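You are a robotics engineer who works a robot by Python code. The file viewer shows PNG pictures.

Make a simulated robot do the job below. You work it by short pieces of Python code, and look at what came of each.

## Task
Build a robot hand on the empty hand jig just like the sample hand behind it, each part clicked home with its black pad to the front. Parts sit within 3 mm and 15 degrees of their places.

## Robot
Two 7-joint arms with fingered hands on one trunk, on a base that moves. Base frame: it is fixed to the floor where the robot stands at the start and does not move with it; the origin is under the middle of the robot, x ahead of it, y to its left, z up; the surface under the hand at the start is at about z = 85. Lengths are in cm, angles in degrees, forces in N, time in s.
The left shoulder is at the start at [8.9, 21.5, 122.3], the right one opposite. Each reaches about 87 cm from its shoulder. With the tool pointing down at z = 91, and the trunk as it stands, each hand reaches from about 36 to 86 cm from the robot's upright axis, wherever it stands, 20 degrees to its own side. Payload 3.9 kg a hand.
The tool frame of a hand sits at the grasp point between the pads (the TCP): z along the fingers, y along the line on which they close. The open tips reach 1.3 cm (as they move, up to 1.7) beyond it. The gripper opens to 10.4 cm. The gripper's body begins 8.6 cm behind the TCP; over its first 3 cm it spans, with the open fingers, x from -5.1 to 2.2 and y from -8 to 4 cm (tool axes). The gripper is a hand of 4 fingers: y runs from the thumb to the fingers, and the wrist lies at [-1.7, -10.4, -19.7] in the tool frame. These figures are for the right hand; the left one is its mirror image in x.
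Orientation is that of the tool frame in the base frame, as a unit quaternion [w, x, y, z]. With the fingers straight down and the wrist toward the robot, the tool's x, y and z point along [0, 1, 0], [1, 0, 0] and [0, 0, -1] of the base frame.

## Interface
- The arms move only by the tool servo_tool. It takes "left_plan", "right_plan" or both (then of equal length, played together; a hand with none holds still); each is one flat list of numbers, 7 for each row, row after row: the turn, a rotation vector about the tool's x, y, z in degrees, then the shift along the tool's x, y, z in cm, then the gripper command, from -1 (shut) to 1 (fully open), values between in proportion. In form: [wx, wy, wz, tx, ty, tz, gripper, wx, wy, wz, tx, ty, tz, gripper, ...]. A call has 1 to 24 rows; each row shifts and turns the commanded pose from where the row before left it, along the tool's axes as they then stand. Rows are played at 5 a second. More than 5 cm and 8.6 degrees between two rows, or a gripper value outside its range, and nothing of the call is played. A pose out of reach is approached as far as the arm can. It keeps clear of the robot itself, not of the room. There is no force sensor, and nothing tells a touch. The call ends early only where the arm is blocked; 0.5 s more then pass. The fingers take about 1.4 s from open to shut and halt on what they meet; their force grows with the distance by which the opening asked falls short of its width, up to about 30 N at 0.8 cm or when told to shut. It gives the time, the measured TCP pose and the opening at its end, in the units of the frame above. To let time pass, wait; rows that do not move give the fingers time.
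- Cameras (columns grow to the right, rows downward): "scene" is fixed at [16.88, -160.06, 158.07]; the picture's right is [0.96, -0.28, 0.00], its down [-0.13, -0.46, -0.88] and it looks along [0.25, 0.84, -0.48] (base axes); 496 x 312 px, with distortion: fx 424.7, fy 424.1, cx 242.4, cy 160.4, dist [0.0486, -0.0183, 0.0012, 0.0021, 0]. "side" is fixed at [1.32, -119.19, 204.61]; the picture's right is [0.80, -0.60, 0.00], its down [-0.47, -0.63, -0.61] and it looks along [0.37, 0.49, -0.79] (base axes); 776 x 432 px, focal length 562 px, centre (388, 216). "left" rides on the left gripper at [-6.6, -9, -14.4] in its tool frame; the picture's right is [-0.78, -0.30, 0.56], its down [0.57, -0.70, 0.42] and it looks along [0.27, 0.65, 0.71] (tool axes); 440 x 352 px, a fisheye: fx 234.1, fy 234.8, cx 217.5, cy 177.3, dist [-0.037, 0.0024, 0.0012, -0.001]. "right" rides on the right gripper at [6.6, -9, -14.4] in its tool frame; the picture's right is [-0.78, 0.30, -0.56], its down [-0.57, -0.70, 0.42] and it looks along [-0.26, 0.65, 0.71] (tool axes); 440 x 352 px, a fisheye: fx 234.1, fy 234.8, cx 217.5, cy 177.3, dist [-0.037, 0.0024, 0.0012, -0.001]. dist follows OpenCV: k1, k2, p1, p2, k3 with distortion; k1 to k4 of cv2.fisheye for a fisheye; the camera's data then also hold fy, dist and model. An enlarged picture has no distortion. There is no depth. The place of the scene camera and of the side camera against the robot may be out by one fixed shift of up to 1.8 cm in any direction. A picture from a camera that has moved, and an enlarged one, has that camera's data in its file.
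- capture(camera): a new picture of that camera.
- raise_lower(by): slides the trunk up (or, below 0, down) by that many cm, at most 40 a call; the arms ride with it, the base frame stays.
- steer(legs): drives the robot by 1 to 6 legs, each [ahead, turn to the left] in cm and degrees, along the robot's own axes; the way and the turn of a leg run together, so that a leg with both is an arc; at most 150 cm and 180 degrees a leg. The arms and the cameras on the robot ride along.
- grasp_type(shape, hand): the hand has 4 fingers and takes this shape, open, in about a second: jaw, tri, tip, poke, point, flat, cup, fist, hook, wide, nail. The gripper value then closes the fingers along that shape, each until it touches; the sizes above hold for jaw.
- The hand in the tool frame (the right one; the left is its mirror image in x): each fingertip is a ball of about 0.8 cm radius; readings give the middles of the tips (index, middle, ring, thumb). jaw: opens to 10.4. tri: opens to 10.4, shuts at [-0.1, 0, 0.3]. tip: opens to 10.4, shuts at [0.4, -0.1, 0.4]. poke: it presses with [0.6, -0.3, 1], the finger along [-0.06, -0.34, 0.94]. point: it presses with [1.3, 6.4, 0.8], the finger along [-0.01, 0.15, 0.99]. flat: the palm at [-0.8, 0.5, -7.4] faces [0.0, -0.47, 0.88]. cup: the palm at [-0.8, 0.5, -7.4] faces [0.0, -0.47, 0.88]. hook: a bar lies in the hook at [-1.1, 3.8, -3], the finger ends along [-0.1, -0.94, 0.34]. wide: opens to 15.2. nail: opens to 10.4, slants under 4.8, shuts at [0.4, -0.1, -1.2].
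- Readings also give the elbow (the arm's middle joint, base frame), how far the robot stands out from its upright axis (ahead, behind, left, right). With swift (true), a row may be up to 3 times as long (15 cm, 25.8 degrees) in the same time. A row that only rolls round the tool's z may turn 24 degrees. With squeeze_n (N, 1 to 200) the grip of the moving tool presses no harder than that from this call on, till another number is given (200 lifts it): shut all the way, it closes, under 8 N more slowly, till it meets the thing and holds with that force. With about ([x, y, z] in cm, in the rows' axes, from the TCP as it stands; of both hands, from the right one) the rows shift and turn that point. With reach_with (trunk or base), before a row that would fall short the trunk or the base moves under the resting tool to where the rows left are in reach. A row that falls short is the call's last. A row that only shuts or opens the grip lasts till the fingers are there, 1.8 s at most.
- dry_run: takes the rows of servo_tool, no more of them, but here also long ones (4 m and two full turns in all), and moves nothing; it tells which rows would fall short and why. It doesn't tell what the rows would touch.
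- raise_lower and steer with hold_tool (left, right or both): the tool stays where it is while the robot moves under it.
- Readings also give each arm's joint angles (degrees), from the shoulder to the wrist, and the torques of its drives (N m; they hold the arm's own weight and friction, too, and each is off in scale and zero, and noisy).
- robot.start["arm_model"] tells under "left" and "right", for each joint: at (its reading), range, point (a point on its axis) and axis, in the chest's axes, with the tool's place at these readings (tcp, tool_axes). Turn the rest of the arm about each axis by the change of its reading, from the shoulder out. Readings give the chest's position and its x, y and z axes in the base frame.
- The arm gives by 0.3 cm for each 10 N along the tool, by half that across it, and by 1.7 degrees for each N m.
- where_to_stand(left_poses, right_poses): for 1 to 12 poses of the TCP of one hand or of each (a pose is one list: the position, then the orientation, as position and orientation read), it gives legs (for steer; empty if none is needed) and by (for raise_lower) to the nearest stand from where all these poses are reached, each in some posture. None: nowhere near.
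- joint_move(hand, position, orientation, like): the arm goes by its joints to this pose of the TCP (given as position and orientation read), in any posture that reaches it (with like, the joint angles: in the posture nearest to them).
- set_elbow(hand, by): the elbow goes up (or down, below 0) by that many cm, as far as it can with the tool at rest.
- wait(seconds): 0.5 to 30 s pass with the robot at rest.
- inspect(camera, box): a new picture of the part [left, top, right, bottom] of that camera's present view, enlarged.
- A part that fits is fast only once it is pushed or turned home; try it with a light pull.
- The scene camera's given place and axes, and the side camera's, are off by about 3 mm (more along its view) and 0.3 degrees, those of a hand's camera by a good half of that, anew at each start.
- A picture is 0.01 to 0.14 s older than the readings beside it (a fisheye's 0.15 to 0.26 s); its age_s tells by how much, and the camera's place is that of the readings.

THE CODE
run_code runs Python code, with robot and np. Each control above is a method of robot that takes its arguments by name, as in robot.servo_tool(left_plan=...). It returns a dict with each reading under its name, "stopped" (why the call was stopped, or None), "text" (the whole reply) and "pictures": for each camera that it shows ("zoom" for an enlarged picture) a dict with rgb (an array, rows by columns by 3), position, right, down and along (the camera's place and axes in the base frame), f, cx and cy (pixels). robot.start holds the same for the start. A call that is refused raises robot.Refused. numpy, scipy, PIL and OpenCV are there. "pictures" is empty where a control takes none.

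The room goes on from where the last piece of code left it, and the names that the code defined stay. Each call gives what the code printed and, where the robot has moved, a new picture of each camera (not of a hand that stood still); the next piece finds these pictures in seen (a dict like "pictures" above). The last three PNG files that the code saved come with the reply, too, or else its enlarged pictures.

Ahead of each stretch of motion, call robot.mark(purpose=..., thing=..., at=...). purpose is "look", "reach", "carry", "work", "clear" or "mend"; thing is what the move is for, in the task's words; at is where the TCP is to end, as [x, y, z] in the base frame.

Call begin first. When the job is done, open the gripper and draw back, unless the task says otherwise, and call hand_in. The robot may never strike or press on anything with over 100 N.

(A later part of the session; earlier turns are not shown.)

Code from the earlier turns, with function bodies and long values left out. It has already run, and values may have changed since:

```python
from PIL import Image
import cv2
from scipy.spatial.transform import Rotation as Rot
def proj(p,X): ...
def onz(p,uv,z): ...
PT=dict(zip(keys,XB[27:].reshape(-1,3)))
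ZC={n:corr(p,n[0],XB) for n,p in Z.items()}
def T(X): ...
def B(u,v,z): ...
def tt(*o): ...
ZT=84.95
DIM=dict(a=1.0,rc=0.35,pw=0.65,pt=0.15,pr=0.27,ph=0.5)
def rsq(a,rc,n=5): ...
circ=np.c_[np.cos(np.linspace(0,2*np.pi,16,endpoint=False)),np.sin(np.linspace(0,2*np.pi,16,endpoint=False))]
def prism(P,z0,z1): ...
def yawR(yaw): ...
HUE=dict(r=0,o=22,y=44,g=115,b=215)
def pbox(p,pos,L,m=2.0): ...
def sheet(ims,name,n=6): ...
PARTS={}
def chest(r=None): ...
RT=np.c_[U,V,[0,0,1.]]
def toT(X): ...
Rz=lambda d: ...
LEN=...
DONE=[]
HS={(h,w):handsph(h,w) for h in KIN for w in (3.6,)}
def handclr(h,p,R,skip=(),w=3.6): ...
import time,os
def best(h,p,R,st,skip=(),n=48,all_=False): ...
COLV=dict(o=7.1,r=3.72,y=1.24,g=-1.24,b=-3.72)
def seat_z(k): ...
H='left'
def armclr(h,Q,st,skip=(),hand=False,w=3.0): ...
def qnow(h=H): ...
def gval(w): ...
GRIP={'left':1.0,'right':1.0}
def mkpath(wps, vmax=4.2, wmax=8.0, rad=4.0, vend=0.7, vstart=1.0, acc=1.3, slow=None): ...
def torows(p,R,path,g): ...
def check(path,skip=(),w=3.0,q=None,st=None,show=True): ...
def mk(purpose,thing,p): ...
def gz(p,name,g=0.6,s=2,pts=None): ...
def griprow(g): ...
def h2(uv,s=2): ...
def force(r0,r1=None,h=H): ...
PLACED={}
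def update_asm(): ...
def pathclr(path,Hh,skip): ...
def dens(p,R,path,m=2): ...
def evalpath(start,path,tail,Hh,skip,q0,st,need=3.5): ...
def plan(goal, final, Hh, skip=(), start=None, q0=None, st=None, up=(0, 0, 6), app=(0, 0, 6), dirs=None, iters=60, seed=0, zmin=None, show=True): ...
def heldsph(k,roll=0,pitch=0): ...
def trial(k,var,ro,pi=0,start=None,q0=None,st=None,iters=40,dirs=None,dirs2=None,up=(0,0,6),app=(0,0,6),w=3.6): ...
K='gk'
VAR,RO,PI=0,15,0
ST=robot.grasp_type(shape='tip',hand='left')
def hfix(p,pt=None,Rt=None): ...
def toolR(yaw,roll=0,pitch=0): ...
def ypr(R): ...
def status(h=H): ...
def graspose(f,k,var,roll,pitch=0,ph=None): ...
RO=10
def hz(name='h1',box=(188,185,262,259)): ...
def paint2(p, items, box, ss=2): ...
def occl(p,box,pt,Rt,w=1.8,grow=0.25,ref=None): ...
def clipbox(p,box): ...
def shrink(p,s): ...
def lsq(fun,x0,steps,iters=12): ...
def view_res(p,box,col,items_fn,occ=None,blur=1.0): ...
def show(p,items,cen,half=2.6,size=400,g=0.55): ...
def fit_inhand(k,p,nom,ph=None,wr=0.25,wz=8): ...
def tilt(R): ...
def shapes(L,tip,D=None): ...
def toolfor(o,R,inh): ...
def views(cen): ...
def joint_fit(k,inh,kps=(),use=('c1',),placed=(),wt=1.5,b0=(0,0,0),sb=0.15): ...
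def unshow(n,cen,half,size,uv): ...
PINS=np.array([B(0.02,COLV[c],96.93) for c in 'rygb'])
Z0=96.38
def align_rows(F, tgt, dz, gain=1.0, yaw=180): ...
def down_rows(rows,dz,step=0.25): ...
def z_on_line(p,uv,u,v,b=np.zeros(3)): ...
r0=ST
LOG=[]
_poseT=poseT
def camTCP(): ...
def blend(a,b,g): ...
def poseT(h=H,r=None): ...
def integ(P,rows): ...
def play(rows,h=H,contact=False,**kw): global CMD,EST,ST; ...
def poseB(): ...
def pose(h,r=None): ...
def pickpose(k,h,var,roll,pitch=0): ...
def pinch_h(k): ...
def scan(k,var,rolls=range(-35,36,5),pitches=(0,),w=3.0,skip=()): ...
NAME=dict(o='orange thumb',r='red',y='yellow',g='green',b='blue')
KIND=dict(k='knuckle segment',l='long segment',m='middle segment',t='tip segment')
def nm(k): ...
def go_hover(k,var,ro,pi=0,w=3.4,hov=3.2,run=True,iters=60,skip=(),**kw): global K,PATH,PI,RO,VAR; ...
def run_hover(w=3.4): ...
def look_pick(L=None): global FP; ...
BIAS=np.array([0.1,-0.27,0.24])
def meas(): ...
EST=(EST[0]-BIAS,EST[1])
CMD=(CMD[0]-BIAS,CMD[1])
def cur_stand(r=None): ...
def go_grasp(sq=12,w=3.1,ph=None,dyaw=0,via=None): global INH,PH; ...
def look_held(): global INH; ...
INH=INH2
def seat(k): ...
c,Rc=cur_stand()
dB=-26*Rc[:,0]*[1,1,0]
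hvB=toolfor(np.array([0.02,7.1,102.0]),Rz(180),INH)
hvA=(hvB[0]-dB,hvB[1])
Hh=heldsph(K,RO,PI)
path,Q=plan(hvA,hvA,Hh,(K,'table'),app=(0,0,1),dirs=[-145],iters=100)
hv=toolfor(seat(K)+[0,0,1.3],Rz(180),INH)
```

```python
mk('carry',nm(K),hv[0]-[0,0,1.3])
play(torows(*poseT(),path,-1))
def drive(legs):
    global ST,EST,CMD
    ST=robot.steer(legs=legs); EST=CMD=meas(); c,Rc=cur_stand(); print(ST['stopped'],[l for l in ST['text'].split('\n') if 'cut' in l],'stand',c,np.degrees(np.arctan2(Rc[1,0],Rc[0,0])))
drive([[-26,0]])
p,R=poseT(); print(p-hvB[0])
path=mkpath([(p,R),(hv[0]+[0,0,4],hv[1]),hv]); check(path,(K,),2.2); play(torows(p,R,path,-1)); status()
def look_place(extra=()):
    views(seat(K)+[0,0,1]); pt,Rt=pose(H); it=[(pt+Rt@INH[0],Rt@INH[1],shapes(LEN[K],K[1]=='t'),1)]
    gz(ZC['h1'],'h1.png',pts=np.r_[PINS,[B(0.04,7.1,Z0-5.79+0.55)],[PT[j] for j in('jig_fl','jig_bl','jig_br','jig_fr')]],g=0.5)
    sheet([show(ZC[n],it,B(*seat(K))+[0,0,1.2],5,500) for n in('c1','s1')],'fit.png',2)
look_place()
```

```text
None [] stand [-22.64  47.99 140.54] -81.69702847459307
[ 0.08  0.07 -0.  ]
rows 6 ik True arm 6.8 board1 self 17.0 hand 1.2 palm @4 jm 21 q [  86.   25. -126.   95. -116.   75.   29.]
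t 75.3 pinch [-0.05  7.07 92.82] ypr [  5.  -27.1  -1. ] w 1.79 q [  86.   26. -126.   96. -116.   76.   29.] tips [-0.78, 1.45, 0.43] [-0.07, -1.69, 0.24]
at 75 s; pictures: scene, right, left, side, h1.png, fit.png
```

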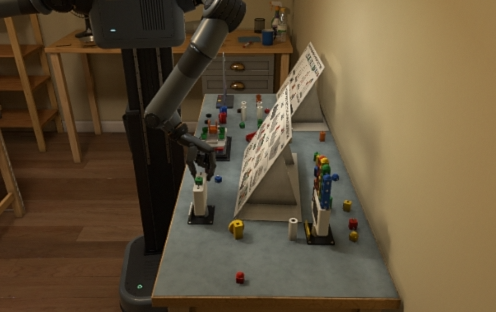

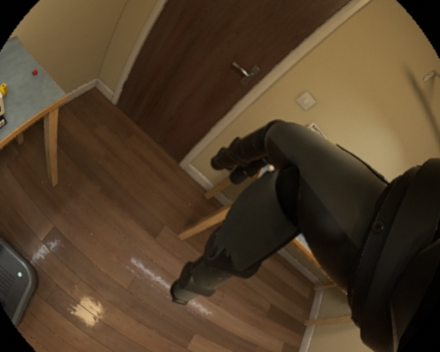

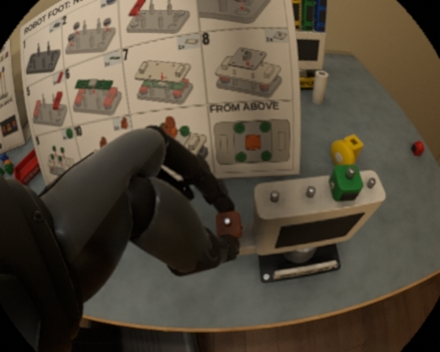

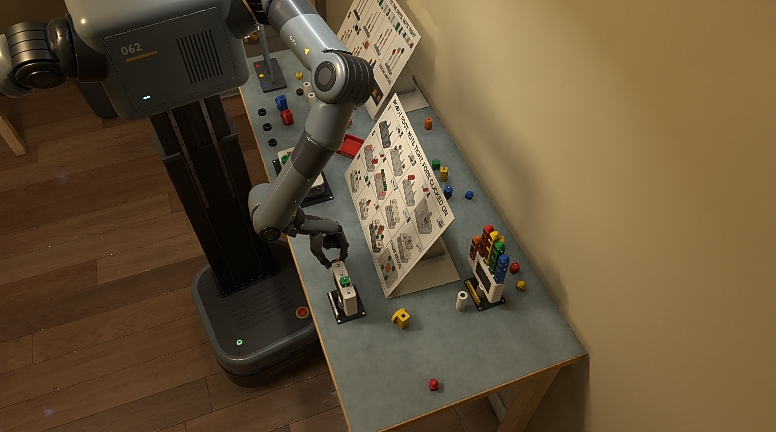

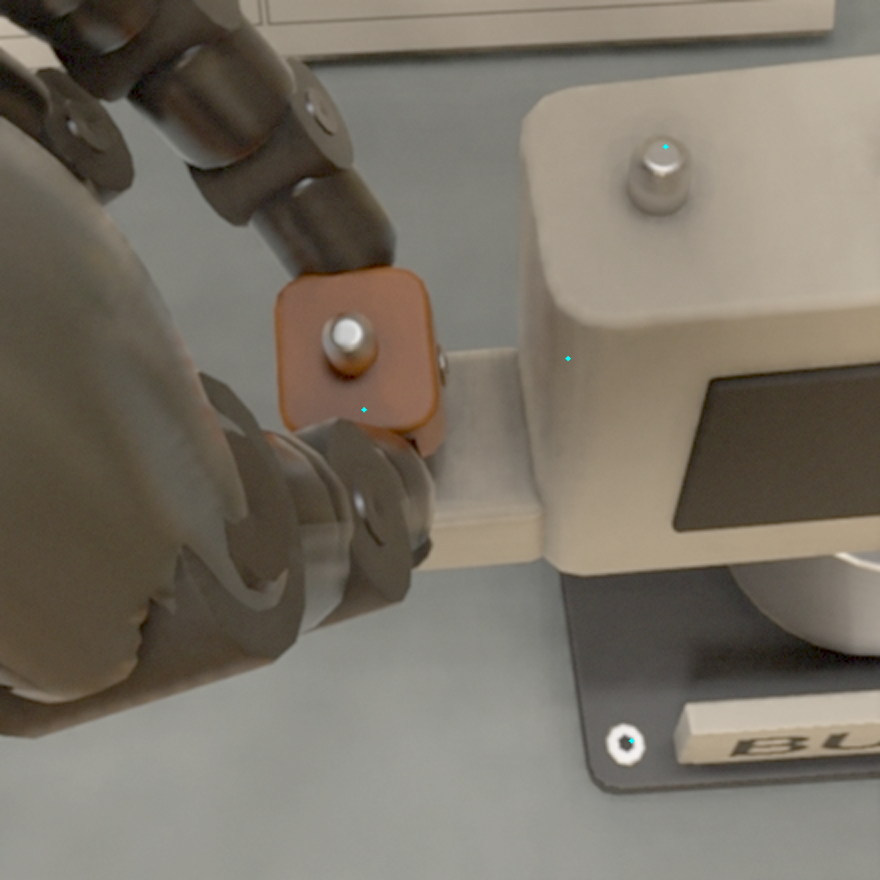

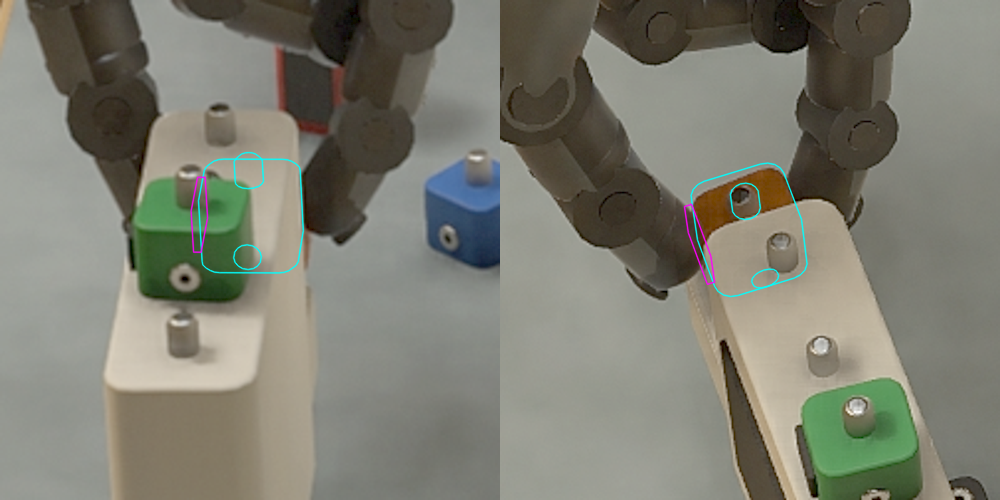

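```python
cen=B(*seat(K))+[0,0,1.2]; us=lambda n,uv: unshow(n,cen,5,500,uv)
print('red pin',tt(('c1',us('c1',(220,108))),('s1',us('s1',(282,240)))),'gk pin',tt(('c1',us('c1',(189,170))),('s1',us('s1',(357,407)))),'yel',T(onz(ZC['s1'],us('s1',(322,345)),96.95)))
im=ZC['h1']['rgb']; print(im[190,195],im[150,160],im[220,213],im[130,175],im[200,240])
def masks(p,box,c):
    im=np.asarray(Image.fromarray(np.asarray(p['rgb']).astype(np.uint8)).crop(box)).astype(np.float32)/255
    h=cv2.cvtColor(im,cv2.COLOR_RGB2HSV); ch=im.max(2)-im.min(2); dh=np.abs((h[...,0]-HUE[c]+180)%360-180)
    body=np.clip((h[...,1]-SAT[c])/0.16+0.5,0,1)*np.clip((dict(r=18,o=14,y=14,g=40,b=35)[c]-dh)/5,0,1)*np.clip((ch-0.012)/0.02,0,1)
    bg=np.median(h[...,2]); dark=np.clip((0.55*bg-h[...,2])/(0.15*bg)+0.5,0,1)*(1-body)
    return body,dark
SAT=dict(r=.58,o=.58,y=.66,g=.48,b=.35)
kp=[('h1',PINS[0],h2((661,153))),('h1',PT['jig_fl'],h2((625,743))),('h1',('p',(0,0,2.15)),h2((347,331))),('s1',('p',(0,0,2.15)),us('s1',(242,193)))]
F=joint_fit(K,INH,kps=kp,use=())
Image.fromarray(np.hstack([np.asarray(Image.open('fit.png')),show(ZC['s1'],[(B(*F['o']),RT@F['R'],shapes(1.6,False),1)],cen,3,480),cv2.resize(np.dstack([masks(ZC['h1'],(100,100,260,260),'o')[0]*255]*3).astype(np.uint8),(480,480))])).save('fit.png')
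```

```text
red pin (array([ 0.01,  3.72, 97.02]), array([0.03, 0.03])) gk pin (array([ 0.01, -1.32, 98.65]), array([0.02, 0.02])) yel [ 0.05  1.27 96.95]
[77 43 27] [69 38 24] [60 34 21] [17 12  7] [65 55 43]
part [ 0.23  6.99 91.71] yaw,tilt u,v [176.7  -6.9   2.1] bias [-0.    0.03 -0.16] cost 1551 kp res [[-0.3, 1.1], [1.6, -0.1], [-0.7, -1.1], [-0.8, 1.4]]
at 75 s; pictures: fit.png
```

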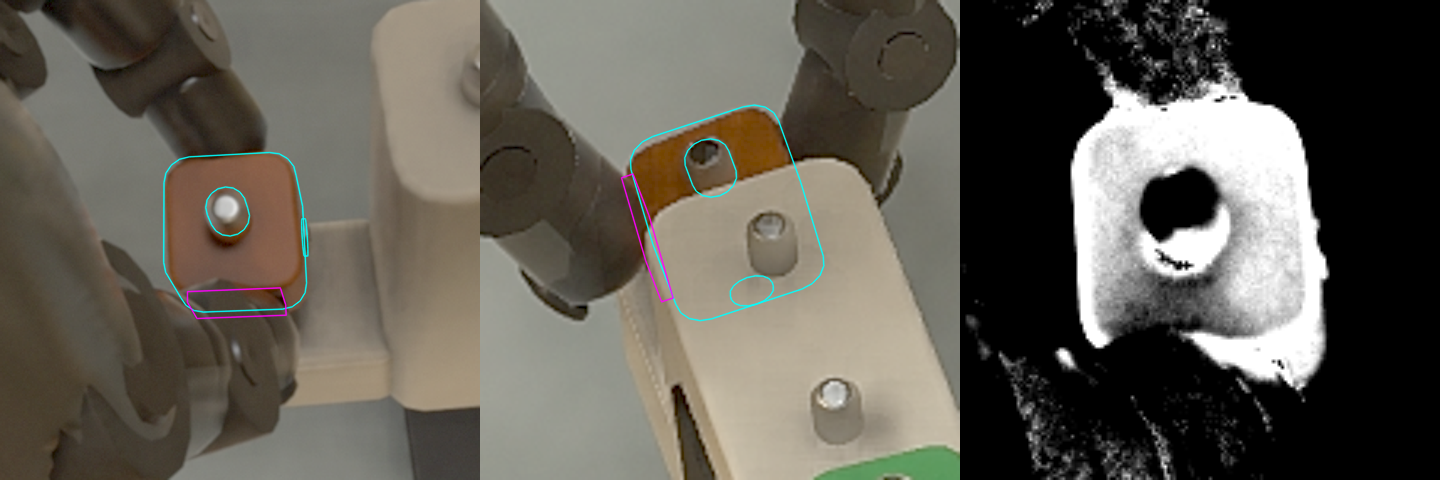

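```python
Z0=96.42; PINS=np.array([B(0.02,COLV[c],Z0+0.55) for c in 'rygb']); PLACED['gk']['o'][2]=Z0; update_asm()
def view_res(p,box,col,items_fn,occ=None,blur=1.0):
    mb,_=masks(p,box,col); wt=np.ones_like(mb) if occ is None else np.where(occ,0.0,1).astype(np.float32); st={}
    if occ is not None: wt=np.maximum(wt,cv2.erode((mb>0.7).astype(np.uint8),np.ones((5,5))).astype(np.float32))
    def res(x,bl):
        its=items_fn(x)
        if st.get('bl')!=bl:
            m=np.zeros(mb.shape,np.uint8)
            for pos,R,S,on in its:
                if 'pin' in S and on==1 and not any(0.5<(q[0]-pos)[2]<4.5 and np.linalg.norm((q[0]-pos)[:2])<1 and abs((q[0]-pos)[2]-S['body'][:,2].max())<0.3 for q in its):
                    P=S['pin'].copy(); P[:,:2]*=1.35; P[:,2]=np.minimum(P[:,2],P[:,2].max()-0.2)
                    cv2.fillConvexPoly(m,cv2.convexHull(np.round(proj(p,P@R.T+pos)-box[:2]).astype(np.int32)),1)
            st.update(bl=bl,w=wt*(1-m))
        return cv2.GaussianBlur((paint2(p,its,box)-mb)*st['w'],(0,0),bl).ravel()
    return res
import inspect as _i
WTILT=0.15
def joint_fit(k,inh,kps=(),use=('c1',),placed=(),wt=1.5,b0=(0,0,0),sb=0.15,wr=0.8,extra=()):
    pt,Rt=pose('left'); S=shapes(LEN[k],k[1]=='t'); b0=RT@np.array(b0,float)
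    o0=pt+Rt@inh[0]-b0; R0=Rt@inh[1]; hp=ZC['h1']; zc=max(LEN[k]-0.7,0.5)
    def ps(x): R=Rot.from_rotvec(np.radians(x[3:6])).as_matrix()@R0; return o0+R0@[0,0,zc]+x[:3]-R@[0,0,zc],R
    OT=[(B(*PLACED[j]['o']),RT@PLACED[j]['R'],shapes(LEN[j],j[1]=='t'),j) for j in PLACED]
    def mkitems(p,hand,col):
        cv=toT(np.array(p['position']))[1]
        order=sorted([(-abs(COLV[j[0]]-cv),seat_z(j),i) for i,(_,_,_,j) in enumerate(OT) if abs(COLV[j[0]]-COLV[col])<5.2 and seat_z(j)>seat_z(k)-7]+[(-abs(COLV[k[0]]-cv),seat_z(k),-1)])
        def f(x):
            b=b0+x[6:9] if hand else np.zeros(3); o,R=ps(x)
            return [(o+b,R,S,1 if k[0]==col else 4) if i<0 else (OT[i][0]+b,OT[i][1],OT[i][2],1 if OT[i][3][0]==col else 4) for _,_,i in order]
        return f
    fs=[]; dn=1.5 if k[1]!='k' else 0; box=clipbox(hp,pbox(hp,o0+b0-[0,0,dn],LEN[k]+dn,1.9)); fs.append((view_res(hp,box,k[0],mkitems(hp,True,k[0]),occl(hp,box,pt,Rt,grow=0.1)),1.0))
    tops={c:[j for j in PLACED if j[0]==c][-1] for c in set(j[0] for j in PLACED)}
    for c in placed:
        j=tops[c]; box=clipbox(hp,pbox(hp,B(*PLACED[j]['o'])+b0,LEN[j],1.9))
        if box[2]-box[0]>10 and box[3]-box[1]>10: fs.append((view_res(hp,box,c,mkitems(hp,True,c),occl(hp,box,pt,Rt,grow=0.1,ref=B(*PLACED[j]['o'])+[0,0,LEN[j]])),1.0))
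    for n in use:
        p=ZC[n]; box=clipbox(p,pbox(p,o0,LEN[k],1.9)); fs.append((view_res(p,box,k[0],mkitems(p,False,k[0]),occl(p,box,pt-b0,Rt,grow=0.0)),wt))
    def fun(x,bl):
        r=[w*f(x,bl) for f,w in fs]; o,R=ps(x)
        for n,X,uv in kps:
            X=o+R@np.array(X[1]) if isinstance(X,tuple) else X
            r.append((proj(ZC[n],X+(b0+x[6:9] if n[0]=='h' else 0))[0]-uv)*(4 if n[0]=='h' else 5))
        return np.concatenate(r+[x[6:9]/sb*2,x[3:6]*[wr,wr,0.3],(x[:3]+x[6:9])/0.2*2])
    x=np.zeros(9)
    for bl in(3,1.5,0.8): x,c=lsq(lambda x:fun(x,bl),x,[.04]*3+[1.5]*3+[.03]*3,8)
    o,R=ps(x); b=b0+x[6:9]; ot=lambda b:[(q[0]+b,q[1],q[2],1) for q in OT if q[3] in[tops[c] for c in (set(placed)|{k[0]})&set(tops)]]
    ims=[show(ZC['h1'],[(o+b,R,S,1)]+ot(b),o+b+[0,0,LEN[k]/2-0.5],4.2,500)]
    ims+=[show(ZC[n],[(o,R,S,1)],o+[0,0,LEN[k]/2-0.3],3.2,500) for n in tuple(use)+tuple(extra)]; sheet(ims,'fit.png',len(ims))
    out=dict(o=toT(o),R=RT.T@R,b=b@RT,inh=(Rt.T@(o+b-pt),Rt.T@R),c=c,cen=o+[0,0,LEN[k]/2-0.3],cenh=o+b+[0,0,LEN[k]/2-0.5])
    print('part-seat',out['o']-seat(k),'yaw,tilt u,v',tilt(out['R']),'bias',out['b'],'inhand shift',(x[:3]+x[6:9])@RT,'cost %.0f'%c,'kp res',[np.round(proj(ZC[n],(o+R@np.array(X[1]) if isinstance(X,tuple) else X)+(b if n[0]=='h' else 0))[0]-uv,1).tolist() for n,X,uv in kps])
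    return out
kp=[('h1',PINS[0],h2((661,153))),('h1',PT['jig_fl'],h2((625,743))),('h1',('p',(0,0,2.15)),h2((347,331))),('h1',('p',(0,0,1.6)),h2((351,351))),('s1',('p',(0,0,2.15)),us('s1',(242,193)))]
F=joint_fit(K,INH,kps=kp,use=(),extra=('s1',))
```

```text
part-seat [ 0.1  -0.09  1.1 ] yaw,tilt u,v [178.   -4.1   1.3] bias [-0.01  0.04 -0.18] inhand shift [-0.01 -0.01 -0.26] cost 1383 kp res [[-0.2, 0.9], [1.5, 0.3], [-0.2, -0.4], [0.3, -2.0], [-1.1, 1.4]]
at 75 s; pictures: fit.png
```

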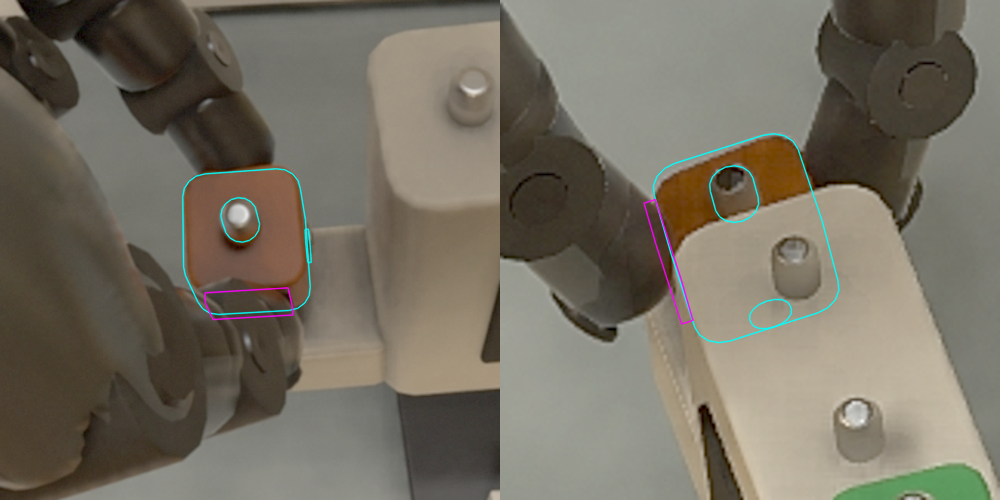

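```python
full=hfix(robot.capture(camera='left')['pictures']['left']); g0=B(0.02,-1.24,Z0); uv=proj(full,g0+[0,0,0.8])[0]
hz('h2',(int(uv[0]-37),int(uv[1]-37),int(uv[0]+37),int(uv[1]+37))); b=RT@F['b']
sheet([show(ZC[n],[],g0+[0,0,1]+(b if n=='h2' else 0),2.0,500,0.5) for n in('h2','c1','s1')],'k.png',3)
S=shapes(1.6,False); sheet([show(ZC[n],[(g0+(b if n=='h2' else 0),yawR(175),S,1)],g0+[0,0,1]+(b if n=='h2' else 0),2.0,500,0.5) for n in('h2','c1','s1')],'k2.png',3)
```

```text
at 75 s; pictures: k.png, k2.png
```

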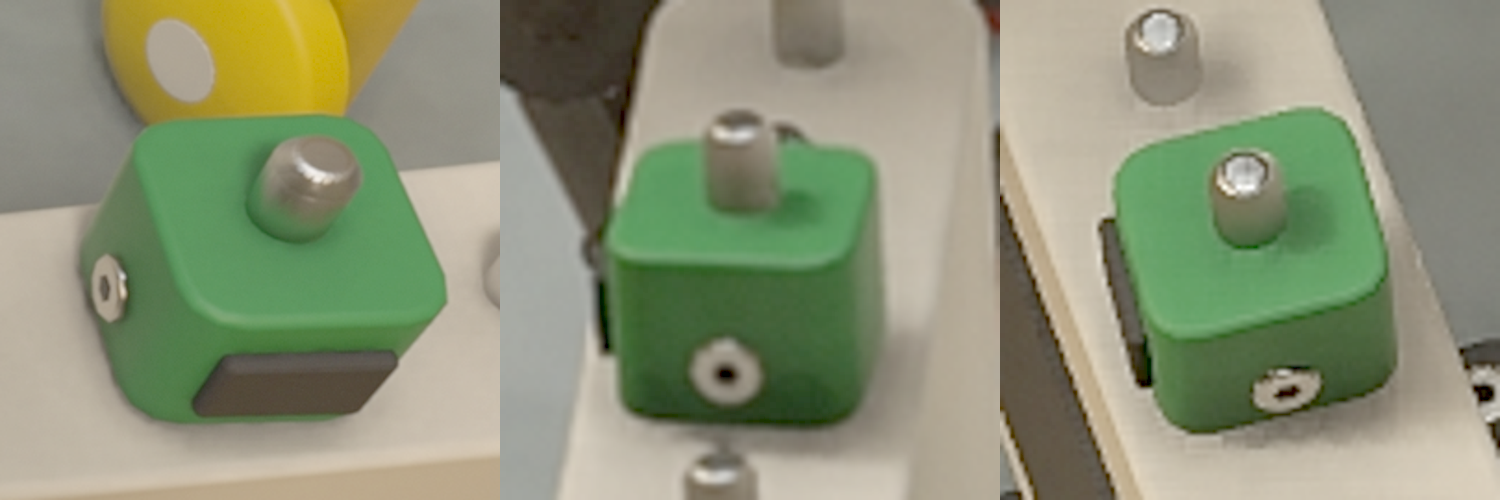

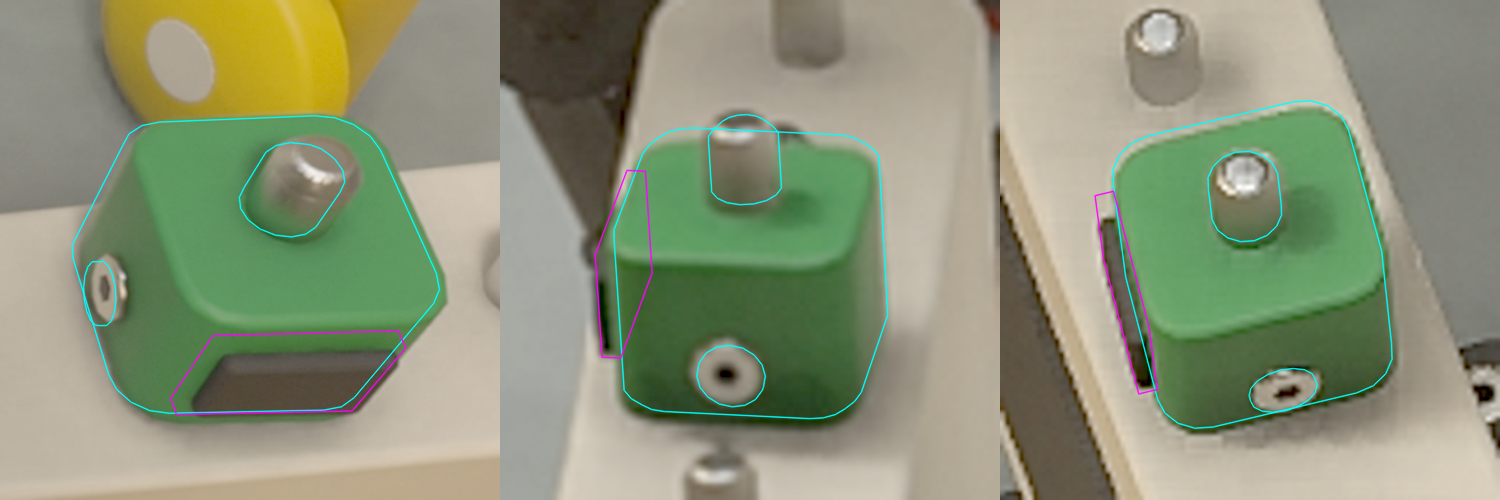

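```python
def shapes(L,tip,D=None):
    D=D or DIM; a=D['a']; S={}; e=D.get('e',0.1); Lb=L-D.get('gap',0)
    S['body']=np.r_[prism(rsq(a,D['rc']),e,Lb-e),prism(rsq(a-e,D['rc']-e),0,Lb)]
    S['pad']=prism(np.array([[a,D['pw']],[a,-D['pw']],[a+D['pt'],D['pw']],[a+D['pt'],-D['pw']]]),D.get('p0',0.35),Lb-D.get('p1',0.3))
    if tip: S['dome']=np.r_[prism(circ*0.85,Lb,Lb+0.15),prism(circ*0.7,Lb,Lb+0.45),prism(circ*0.38,Lb,Lb+0.72)]
    else: S['pin']=np.r_[prism(circ*D['pr'],Lb,L+D['ph']-0.1),prism(circ*(D['pr']-0.09),Lb,L+D['ph'])]
    for s in(1,-1): S['riv%d'%s]=np.r_[[[c[0]*0.28,s*(a+t),D.get('rh',0.45)+c[1]*0.28] for c in circ for t in(0,0.05)]]
    return S
def Dx(x): return dict(DIM,a=x[7],rc=x[8],gap=x[9],rh=x[10],pw=x[11],p0=x[12],p1=x[13],ph=x[14],e=0.08,pt=x[15])
mkit=lambda hand: (lambda x:[(g0+x[:3]+(b+x[4:7] if hand else 0),yawR(x[3]),shapes(1.6,False,Dx(x)),1)])
ph2=shrink(ZC['h2'],2); fs=[(view_res(p,clipbox(p,pbox(p,g0,1.6,1.9)),'g',mkit(h_)),w) for p,h_,w in((ph2,True,0.6),(ZC['c1'],False,1),(ZC['s1'],False,1))]
cc=g0+[0,0,1]; kps=[(ZC['h2'],True,unshow('h2',cc+b,2.0,500,(322,158))),(ZC['c1'],False,unshow('c1',cc,2.0,500,(238,123))),(ZC['s1'],False,unshow('s1',cc,2.0,500,(245,172)))]
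x=np.r_[0,0,0,175,0,0,0,0.955,0.37,0.05,0.48,0.55,0.35,0.4,0.6,0.15]
def fun(x,bl): return np.concatenate([w*f(x,bl) for f,w in fs]+[(proj(p,g0+x[:3]+[0,0,1.6+x[14]]+(b+x[4:7] if h_ else 0))[0]-uv)*(1 if h_ else 3) for p,h_,uv in kps]+[x[4:7]*10])
for bl in(2,1,0.7): x,c=lsq(lambda x:fun(x,bl),x,[.03]*3+[1.5]+[.03]*3+[.02,.05]+[.03]*7)
print(x,c,toT(g0+x[:3])); DIM.update(Dx(x)); print(DIM)
sheet([show(ZC[n],mkit(n=='h2')(x),cc+(b if n=='h2' else 0),2.0,400,0.5) for n in('h2','c1','s1')],'k2.png',3)
```

```text
[ -0.03  -0.04  -0.   175.58  -0.04   0.02   0.08   0.97   0.48   0.09   0.5    0.57   0.35   0.47   0.62   0.12] 230.52018384589545 [ 0.   -1.28 96.42]
{'a': np.float64(0.9707742026745101), 'rc': np.float64(0.47969838444078583), 'pw': np.float64(0.5729205343554928), 'pt': np.float64(0.11515728362789565), 'pr': 0.28, 'ph': np.float64(0.6181514485596269), 'rh': np.float64(0.5037018740306494), 'gap': np.float64(0.08943577086747885), 'p0': np.float64(0.3488760210306057), 'p1': np.float64(0.4736574017786247), 'e': 0.08}
at 75 s; pictures: k2.png
```

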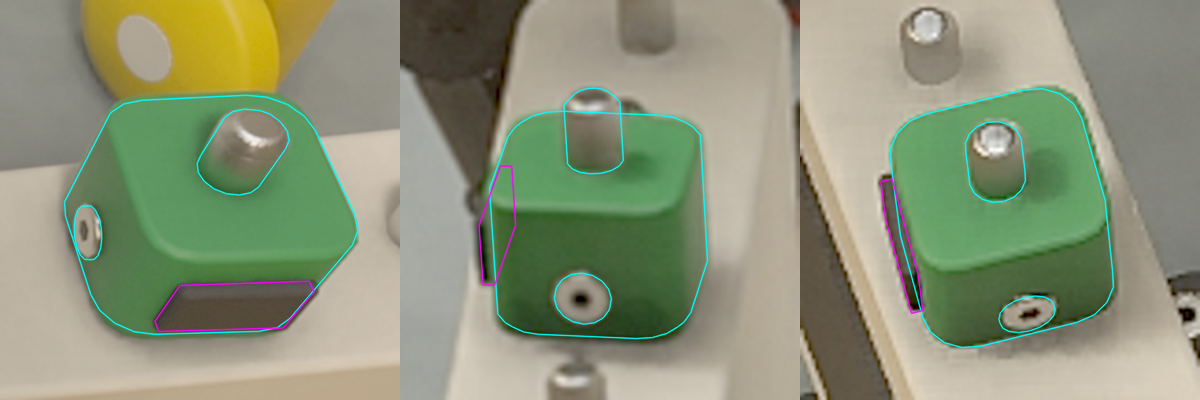

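```python
DIM.update(a=0.965,rc=0.45,pw=0.57,pt=0.12,ph=0.62,rh=0.5,gap=0.09,p0=0.35,p1=0.45,e=0.08)
ZT=84.83; LEN.update(rl=3.74,ol=3.5,bm=2.19,gm=2.59,yl=4.1,rm=2.47,ym=2.88,bl=3.32,gl=3.9); COLV.update(g=-1.26,b=-3.75,r=3.73,y=1.24)
PINS=np.array([B(0.02,COLV[c],97.0) for c in 'rygb']); PLACED['gk']['o']=np.array([0.0,-1.27,96.42]); update_asm()
def pinh(k): return LEN[k]+DIM['ph']
INH=(INH[0]-INH[1][:,2]*0.12,INH[1])
kp=[('h1',PINS[0],h2((661,153))),('h1',PT['jig_fl'],h2((625,743))),('h1',('p',(0,0,2.22)),h2((347,331))),('h1',('p',(0,0,1.51)),h2((351,351))),('s1',('p',(0,0,2.22)),us('s1',(242,193)))]
F=joint_fit(K,INH,kps=kp,use=(),extra=('s1',))
```

```text
part-seat [ 0.21 -0.08  1.05] yaw,tilt u,v [179.2  -6.7   1.3] bias [-0.    0.03 -0.2 ] inhand shift [ 0.08 -0.   -0.21] cost 1197 kp res [[-0.5, 0.6], [1.6, 0.4], [-0.4, -0.9], [0.7, -1.4], [-0.8, 1.0]]
at 75 s; pictures: fit.png
```

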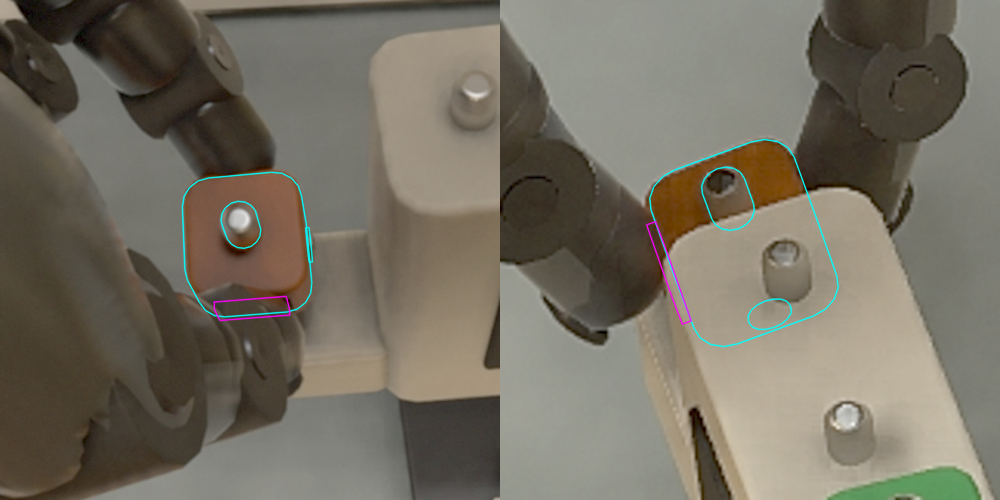

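```python
def insert(F,tgt=None,yaw=180,top=0.8,end=0.12):
    global r0
    tgt=seat(K) if tgt is None else np.array(tgt); mk('carry',nm(K),poseT()[0]+tgt-F['o']); rp=ST
    a=align_rows(F,tgt,top,yaw=yaw); 
    p,R=poseT(); print('hand at seat',handclr(H,*integ((p,R),np.r_[a,down_rows(a,top+0.15)]),skip=('pin_'+K[0],'col_'+K[0],K),w=2.2))
    play(np.r_[a,down_rows(a,top-end)],contact=True); status(); print('force',force(rp)); r0=ST
    globals()['INH']=F['inh']
def seatview(k=None,names=('c1','s1','h1'),z=0.0,b=None,half=2.8,size=400):
    k=k or K; views(seat(k)+[0,0,1]); o=B(*(seat(k)+[0,0,z])); b=RT@(F['b'] if b is None else b); S=shapes(LEN[k],k[1]=='t')
    return [show(ZC[n],[(o+(b if n=='h1' else 0),yawR(180),S,1)],o+[0,0,min(LEN[k]/2,1.4)],half*(1.3 if n=='h1' else 1),size) for n in names]
insert(F,tgt=seat(K)+[0.01,0,0]); sheet(seatview(z=0.12),'fit.png',3)
```

```text
hand at seat (np.float64(0.28670160382581056), 'tblock')
t 76.9 pinch [-0.1   7.12 91.91] ypr [  5.9 -25.2   5.5] w 1.77 q [  85.   30. -126.   97. -117.   69.   28.] tips [-0.78, 1.45, 0.43] [0.04, -1.74, 0.19]
force [ 0.32 -0.41 -0.12]
at 77 s; pictures: scene, left, side, fit.png
```

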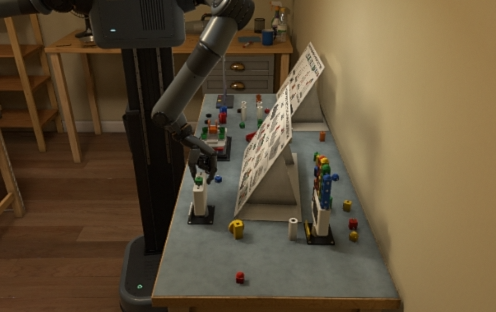

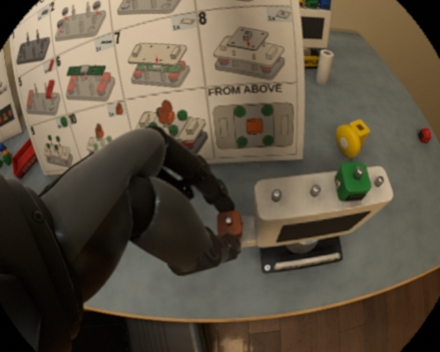

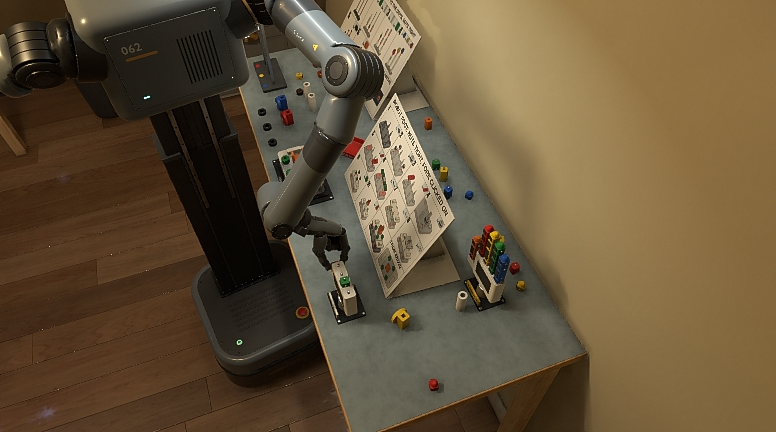

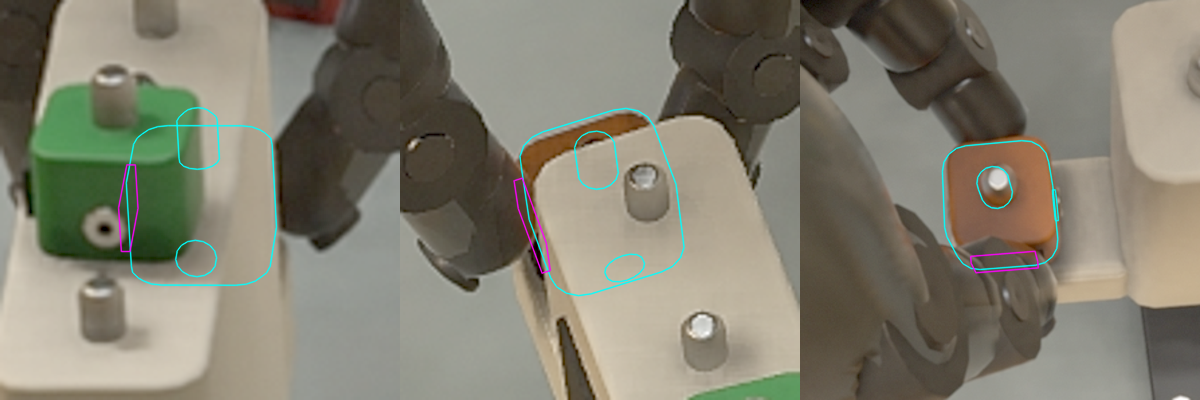

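```python
def press(dz=0.65,names=('c1','s1'),release=True,w=3.1):
    global SEQ
    SEQ=[seatview(names=names)]; mk('work',nm(K),poseT()[0]-[0,0,0.15])
    play(down_rows([],dz,0.22),contact=True); Fo=force(r0); print('press force',Fo,ST['left_fingertips'][0],ST['left_fingertips'][3]); SEQ.append(seatview(names=names))
    if release:
        if -Fo[2]<4.5: print('force low: not letting go')
        else: let_go(dz*0.5,names,w); return
    sheet([s[i] for i in range(len(names)) for s in SEQ],'fit.png',len(SEQ))
def let_go(up=0.3,names=('c1','s1'),w=3.1):
    global EST
    mk('clear',nm(K),poseT()[0]+[0,0,up]); a=down_rows([],-up,up); a[:,6]=gval(w); play(np.r_[a,griprow(gval(w))],contact=False); status(); SEQ.append(seatview(names=names))
    sheet([s[i] for i in range(len(names)) for s in SEQ],'fit.png',len(SEQ))
press(0.65,names=('s1','h1'))
```

```text
press force [-0.84 -0.97 -8.66] [-0.85, 1.3, 0.39] [0.04, -1.74, 0.19]
t 78.8 pinch [-0.13  7.1  91.61] ypr [  5.9 -25.2   5.5] w 2.72 q [  85.   30. -126.   96. -117.   69.   28.] tips [-0.93, 2.0, 0.32] [0.03, -2.18, 0.24]
at 79 s; pictures: scene, left, side, fit.png
```

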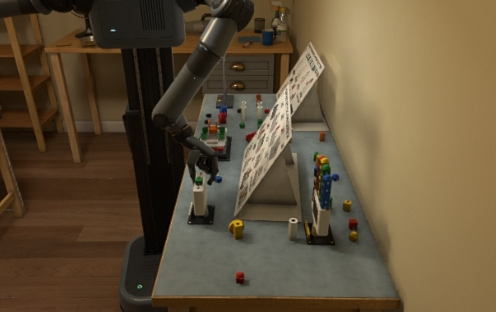

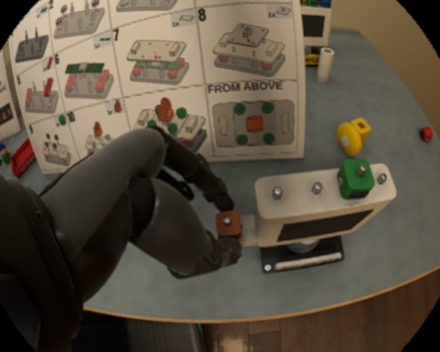

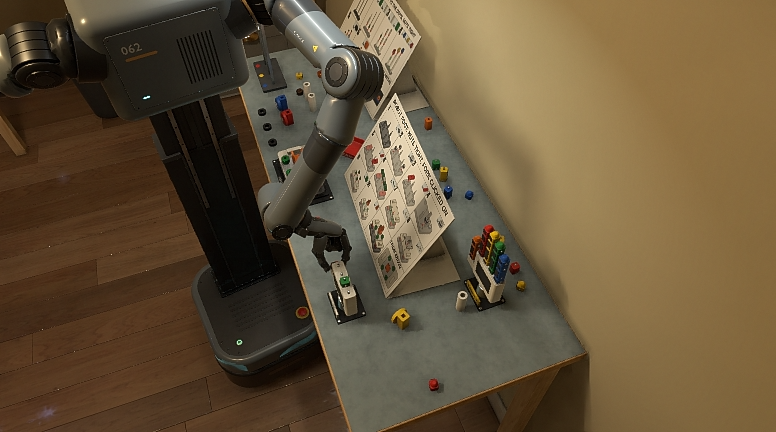

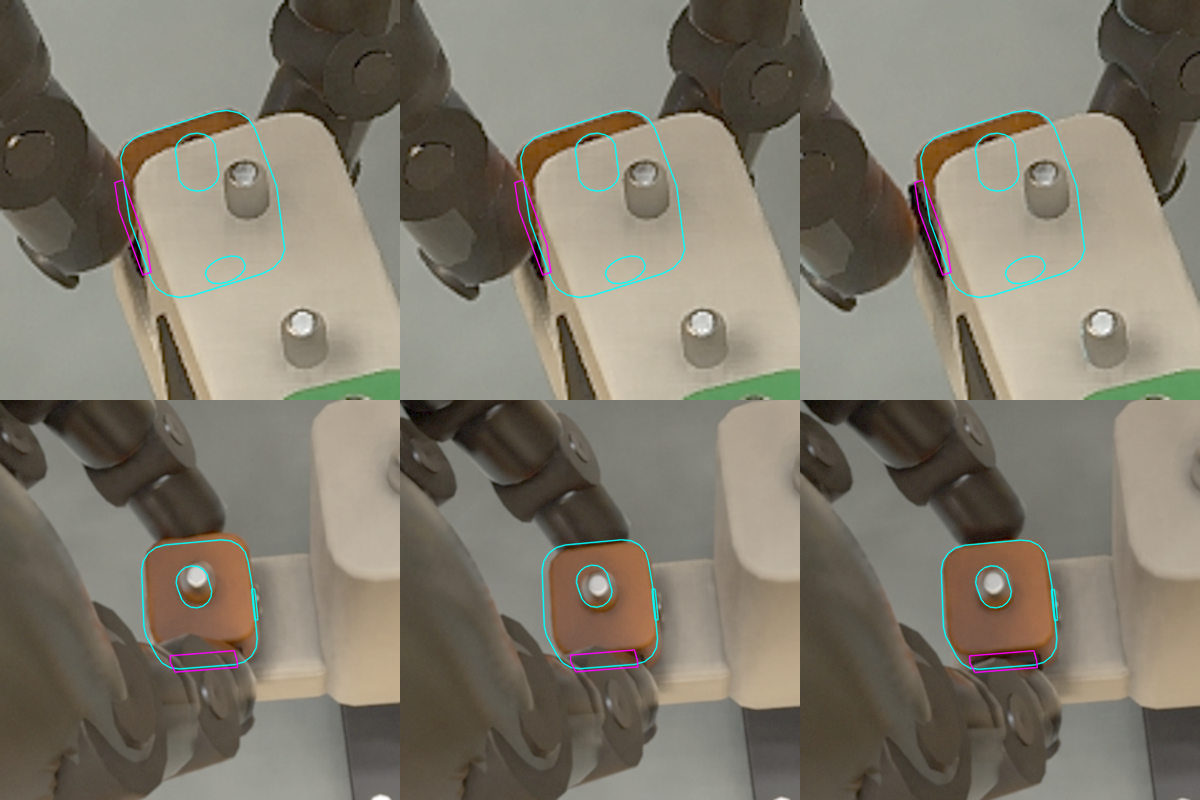

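```python
def placed(k,yaw=180,du=0,dv=0):
    PLACED[k]=dict(o=seat(k)+[du,dv,0],R=Rz(yaw)); DONE.append(k); update_asm()
placed('ok')
def pinch_h(k): return 0.98 if LEN[k]<2 else LEN[k]-0.8
def placepose(k,h,var,roll,pitch=0): return graspose(dict(u=0.02,v=COLV[k[0]],yaw=180),k,var,roll,pitch,seat_z(k)-ZT+pinch_h(k))
def scanp(k,var,rolls=range(-35,36,5),pi=0,w=3.0):
    print(k,'place v%d:'%var,' '.join('%d:%.1f%s'%((ro,)+handclr(H,*placepose(k,H,var,ro,pi),skip=(k,'pin_'+k[0],'col_'+k[0]),w=w)) for ro in rolls))
scan('ol',0,range(-30,1,5),(0,-8,8)); scanp('ol',0,range(-30,1,5)); scanp('ol',0,range(-30,1,5),pi=8)
scan('ol',3,range(-15,16,5),(0,-8))
```

```text
ol v0 yaw 90 p0: -30:3.1t2 -25:2.9wall -20:1.5wall -15:0.0wall -10:-1.4wall -5:-2.9wall 0:-4.3wall
ol v0 yaw 90 p-8: -30:2.9t2 -25:3.0wall -20:1.5wall -15:0.0wall -10:-1.4wall -5:-2.9wall 0:-4.3wall
ol v0 yaw 90 p8: -30:3.0board1 -25:2.9wall -20:1.5wall -15:0.0wall -10:-1.4wall -5:-2.9wall 0:-4.3wall
ol place v0: -30:-1.0palm -25:-0.6palm -20:-0.2pin_r -15:0.0pin_r -10:0.2pin_r -5:0.5pin_r 0:0.8pin_r
ol place v0: -30:-1.1palm -25:-0.7palm -20:-0.3palm -15:0.0palm -10:0.2palm -5:0.4palm 0:0.6palm
ol v3 yaw -0 p0: -15:0.4wall -10:0.4wall -5:0.4wall 0:0.4wall 5:0.4wall 10:0.4wall 15:0.4wall
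ol v3 yaw -0 p-8: -15:0.8board2 -10:0.9wall -5:0.9wall 0:0.9wall 5:0.9wall 10:0.9wall 15:0.9wall
at 79 s; pictures: none, as the robot has not moved
```

```python
DY={}; PHO={}
def pinch_h(k): return PHO.get(k,0.98 if LEN[k]<2 else LEN[k]-0.8)
def pickpose(k,h,var,roll,pitch=0): f=dict(PARTS[k]); f['yaw']+=DY.get(k,0); return graspose(f,k,var,roll,pitch)
DY['ol']=-8; PHO['ol']=2.9
scan('ol',0,range(-20,-9,2)); scanp('ol',0,range(-20,-9,2))
o=trial('ol',0,-15,iters=100,dirs=[76])
```

```text
ol v0 yaw 90 p0: -20:2.5wall -18:2.0wall -16:1.4wall -14:0.8wall -12:0.3wall -10:-0.3wall
ol place v0: -20:-0.1pin_r -18:-0.0pin_r -16:0.1pin_r -14:0.2pin_r -12:0.3pin_r -10:0.4pin_r
-- ol 0 -15 0
turn 76 cost 150.9 rows 25 ik True hand -1.3 board1 (short 4.8) arm 1.9 wall (end 2.0) self 17.1 jm 3 dq 20 qend [  43.   91. -129.   80.  -83.   37.   -1.]
   hand at seat (np.float64(0.14770991026336733), 'pin_r')
turn 98 cost 47.6 rows 27 ik True hand 0.9 pin_o (short 1.0) arm 1.9 wall (end 3.8) self 23.4 jm 16 dq 14 qend [ 59.  63. -97.  83. -44.  47.  99.]
at 79 s; pictures: none, as the robot has not moved
```

```python
def plan(goal,final,Hh,skip=(),start=None,q0=None,st=None,up=(0,0,6),app=(0,0,6),dirs=None,iters=60,seed=0,vias=(),show=True,need=3.5):
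    start=start or poseT(); q0=qnow() if q0 is None else q0; st=st or cur_stand(); rg=np.random.default_rng(seed)
    a0=ypr(start[1]); a1=ypr(goal[1]); dy=(a1[0]-a0[0]+180)%360-180; res=[]
    tail=dens(*goal,[final],3)
    for d in (dirs or ([dy,dy-360*np.sign(dy)] if abs(dy)>130 else [dy])):
        d=dy+360*round((d-dy)/360); a1_=np.r_[a0[0]+d,a1[1:]]
        def ends(x):
            pa=start[0]+np.array(up)+x[0:3]; pb=goal[0]+np.array(app)+x[3:6]
            pa[2]=max(pa[2],start[0][2]+0.6*up[2]); pb[2]=max(pb[2],goal[0][2]+0.5*app[2]); return pa,pb
        def build(x):
            pa,pb=ends(x); W=[start,(pa,toolR(*(a0+(a1_-a0)*np.clip(x[18],0,0.3))))]
            for t,o in((1/3,x[6:12]),(2/3,x[12:18])): W.append((pa+(pb-pa)*t+o[:3],toolR(*(a0+(a1_-a0)*t+o[3:]))))
            return mkpath(W+[(pb,toolR(*(a1_-(a1_-a0)*np.clip(x[19],0,0.3)))),goal],vmax=4.8,wmax=8.4,rad=5,acc=1.7,vstart=1.5,vend=1.1)
        sg=np.array([1,1,4,1,1,4]+[4,4,4,12,6,5]*2+[.06,.06],float); cand=[]; X=[]
        for za,zb in((0,0),(0,8),(8,0),(8,8)):
            x=np.zeros(20); x[2]=za; x[5]=zb; X.append(x)
        if max(start[0][0],goal[0][0])>26:
            for zt in(112,118):
                x=np.zeros(20); x[2]=max(0,(zt if start[0][0]>26 else zt-10)-start[0][2]-up[2]); x[5]=max(0,(zt if goal[0][0]>26 else zt-10)-goal[0][2]-app[2]); pa,pb=ends(x)
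                x[8]=117+(zt-112)/2-(pa+(pb-pa)/3)[2]; x[14]=117+(zt-112)/2-(pa+(pb-pa)*2/3)[2]; X.append(x)
        for vv in vias:
            x=np.zeros(20); x[2]=vv[2] if len(vv)>2 else 0; x[5]=vv[3] if len(vv)>3 else 0; pa,pb=ends(x); x[6:9]=vv[0]-(pa+(pb-pa)/3); x[12:15]=vv[1]-(pa+(pb-pa)*2/3); X.append(x)
        for x in X: path=build(x); cand.append((evalpath(start,path,tail,Hh,skip,q0,st,need),x,path))
        b=min(cand,key=lambda c:c[0][0]); J=lambda ev,x: ev[0]+0.01*np.abs(x/sg).sum()
        for it in range(iters):
            if b[0][0]-0.35*len(b[2])<0.3 and it>=iters//3: break
            if b[0][0]>200 and it>=iters//3: break
            x=b[1]+sg*rg.normal(size=20)*(rg.random(20)<0.25)*rg.choice([0.4,1.0])
            if it%5==4: x=b[1]*np.where(rg.random(20)<0.3,0.75,1)
            try: path=build(x)
            except Exception: continue
            ev=evalpath(start,path,tail,Hh,skip,q0,st,need)
            if J(ev,x)<J(b[0],b[1]): b=(ev,x,path)
        if show: print('turn %.0f cost %.1f'%(d,b[0][0]),b[0][1],'top %.0f'%max(p[2] for p,R in b[2]))
        res.append(b)
    b=min(res,key=lambda c:c[0][0]); return b[2],b[0][2]
t0=time.time()
Q=go_hover('ol',0,-16,run=False,iters=200,vias=[(np.array([8,30,106]),np.array([26,50,108]),6,6)])
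print(np.array([p for p,R in PATH])[::2]); print(time.time()-t0)
Qs,e,n_,s,sc=best(H,*pickpose('ol',H,0,-16),cur_stand(),all_=True,n=100)
for i in np.argsort(Qs[:,2])[::4]: print(np.round(Qs[i]),round(e[i],1),n_[i])
```

```text
turn 76 cost 78.3 rows 26 ik True hand 0.8 col_o (short 1.4) arm 2.2 wall (end 2.2) self 14.4 jm 3 dq 23 qend [  39.   92. -123.   80.  -87.   38.    1.] top 116
[[ -0.08   7.69  93.2 ]
 [  0.37   7.92 101.06]
 [  3.01   9.85 107.51]
 [ 10.26  15.44 107.38]
 [ 15.64  20.23 108.32]
 [ 18.07  23.62 111.2 ]
 [ 20.46  26.99 114.12]
 [ 24.34  31.54 115.52]
 [ 30.84  38.15 114.29]
 [ 37.41  44.82 112.98]
 [ 41.6   49.14 108.73]
 [ 41.73  49.43  99.41]
 [ 41.74  49.57  92.22]]
17.911785125732422
[  52.   91. -143.  101.   69.  -35. -144.] 0.3 board1
[  52.   88. -142.   80.  -79.   33.    0.] 2.2 wall
[  50.   89. -140.   80.  -81.   34.    0.] 2.2 wall
[  47.   90. -135.   80.  -83.   35.    1.] 2.2 wall
[  39.   92. -124.   80.  -87.   38.    1.] 2.2 wall
[  22.   96. -105.  102.   66.  -44. -149.] 0.3 board1
[  11.   97.  -93.  102.   65.  -46. -151.] 0.3 board1
[  -0.   96.  -80.  102.   64.  -48. -152.] 0.3 board1
[  1.  94. -76.  81. -97.  48.   1.] 2.2 wall
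[  -8.   96.  -70.  102.   64.  -50. -153.] 0.3 board1
[ -29.   87.  -33.   80. -109.   58.   -2.] 2.3 wall
[ -35.   83.  -23.   80. -113.   62.   -4.] 2.3 wall
[ -45.   72.  -15.   98.   48.  -72. -168.] 0.3 board1
[-41.  38.  10.  94.  21. -89. 168.] 0.0 board1
[-40.  38.  10.  94.  21. -89. 168.] 0.0 board1
[ -39.   37.   28.   86. -160.   89.  -32.] 3.8 wall
[ -5.  -2.  61.  86. -34. -83. 122.] -3.8 board1
[  3.  -4.  72.  84. -41. -79. 117.] -4.1 board1
[ 11.  -7.  95. 100. 138.  75. -88.] -0.1 board1
[ 37.   2. 118.  81. -73. -54. 100.] -3.6 board1
[ 42.   6. 126.  80. -79. -49.  98.] -3.3 board1
[ 48.  11. 134.  80. -87. -43.  97.] -3.7 board1
[ 52.  17. 143.  79. -96. -36.  97.] -4.1 board1
[ 53.  17. 143.  79. -96. -36.  97.] -4.1 board1
at 79 s; pictures: none, as the robot has not moved
```

```python
print(np.round(Q[::4]))
for seed,v in enumerate([[(np.array([8,32,106]),np.array([26,51,106]),4,4)],[(np.array([10,25,110]),np.array([27,48,114]),6,10)]]):
    fin=pickpose('ol',H,0,-16); g=(fin[0]+[0,0,3.2],fin[1])
    pth,Q2=plan(g,fin,HS[(H,3.6)],('ol','table'),iters=300,vias=v,seed=seed+1); print(np.round(Q2[::6]))
    globals()['cand%d'%seed]=pth
```

```text
[[  86.   31. -125.   98. -116.   69.   27.]
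 [  94.   37. -124.  108. -113.   72.   26.]
 [ 104.   48. -124.  119. -107.   75.   23.]
 [ 106.   58. -131.  127. -109.   77.   26.]
 [ 108.   69. -139.  131. -110.   78.   29.]
 [ 114.   83. -144.  133. -105.   82.   29.]
 [ 118.  104. -144.  134. -103.   93.   27.]
 [ 119.  128. -140.  135. -108.  107.   20.]
 [  98.  144. -123.  134. -114.  102.    2.]
 [  55.  144. -101.  126. -102.   74.   -8.]
 [  48.  140. -106.  114. -100.   62.  -15.]
 [  48.  123. -116.  103. -100.   53.   -6.]
 [  44.  105. -123.   91.  -94.   44.    1.]
 [  41.   97. -123.   84.  -89.   40.    1.]]
turn 76 cost 54.4 rows 26 ik True hand 0.7 col_o (short 0.3) arm 2.2 wall (end 2.2) self 12.9 jm 3 dq 20 qend [  42.   92. -128.   80.  -85.   37.    1.] top 117
[[  86.   31. -125.   97. -116.   69.   27.]
 [  99.   41. -122.  107. -107.   73.   19.]
 [ 107.   52. -121.  119.  -98.   80.   25.]
 [ 109.   67. -126.  134.  -94.   83.   46.]
 [ 117.  108. -139.  140.  -96.   94.   35.]
 [ 107.  144. -126.  133.  -98.  110.   15.]
 [  57.  144. -101.  124.  -90.   81.   -4.]
 [  52.  133. -115.  110.  -99.   62.   -8.]
 [  48.  104. -127.   91.  -93.   44.    1.]
 [  42.   92. -128.   80.  -85.   37.    1.]]
turn 76 cost 68.2 rows 25 ik True hand 0.5 palm (short 0.8) arm 2.2 wall (end 2.2) self 19.8 jm 3 dq 25 qend [  38.   92. -122.   80.  -87.   38.    1.] top 117
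[[  86.   31. -125.   97. -116.   69.   27.]
 [  98.   42. -121.  107. -105.   75.   21.]
 [ 109.   56. -120.  114.  -90.   86.   10.]
 [ 115.   77. -129.  123.  -86.   97.    4.]
 [ 120.  109. -140.  124. -105.  101.   -3.]
 [ 109.  144. -129.  127. -123.  105.  -18.]
 [  47.  144. -101.  119. -100.   66.  -16.]
 [  46.  123. -116.  104. -100.   53.   -5.]
 [  42.  100. -122.   87.  -91.   42.    1.]]
at 79 s; pictures: none, as the robot has not moved
```

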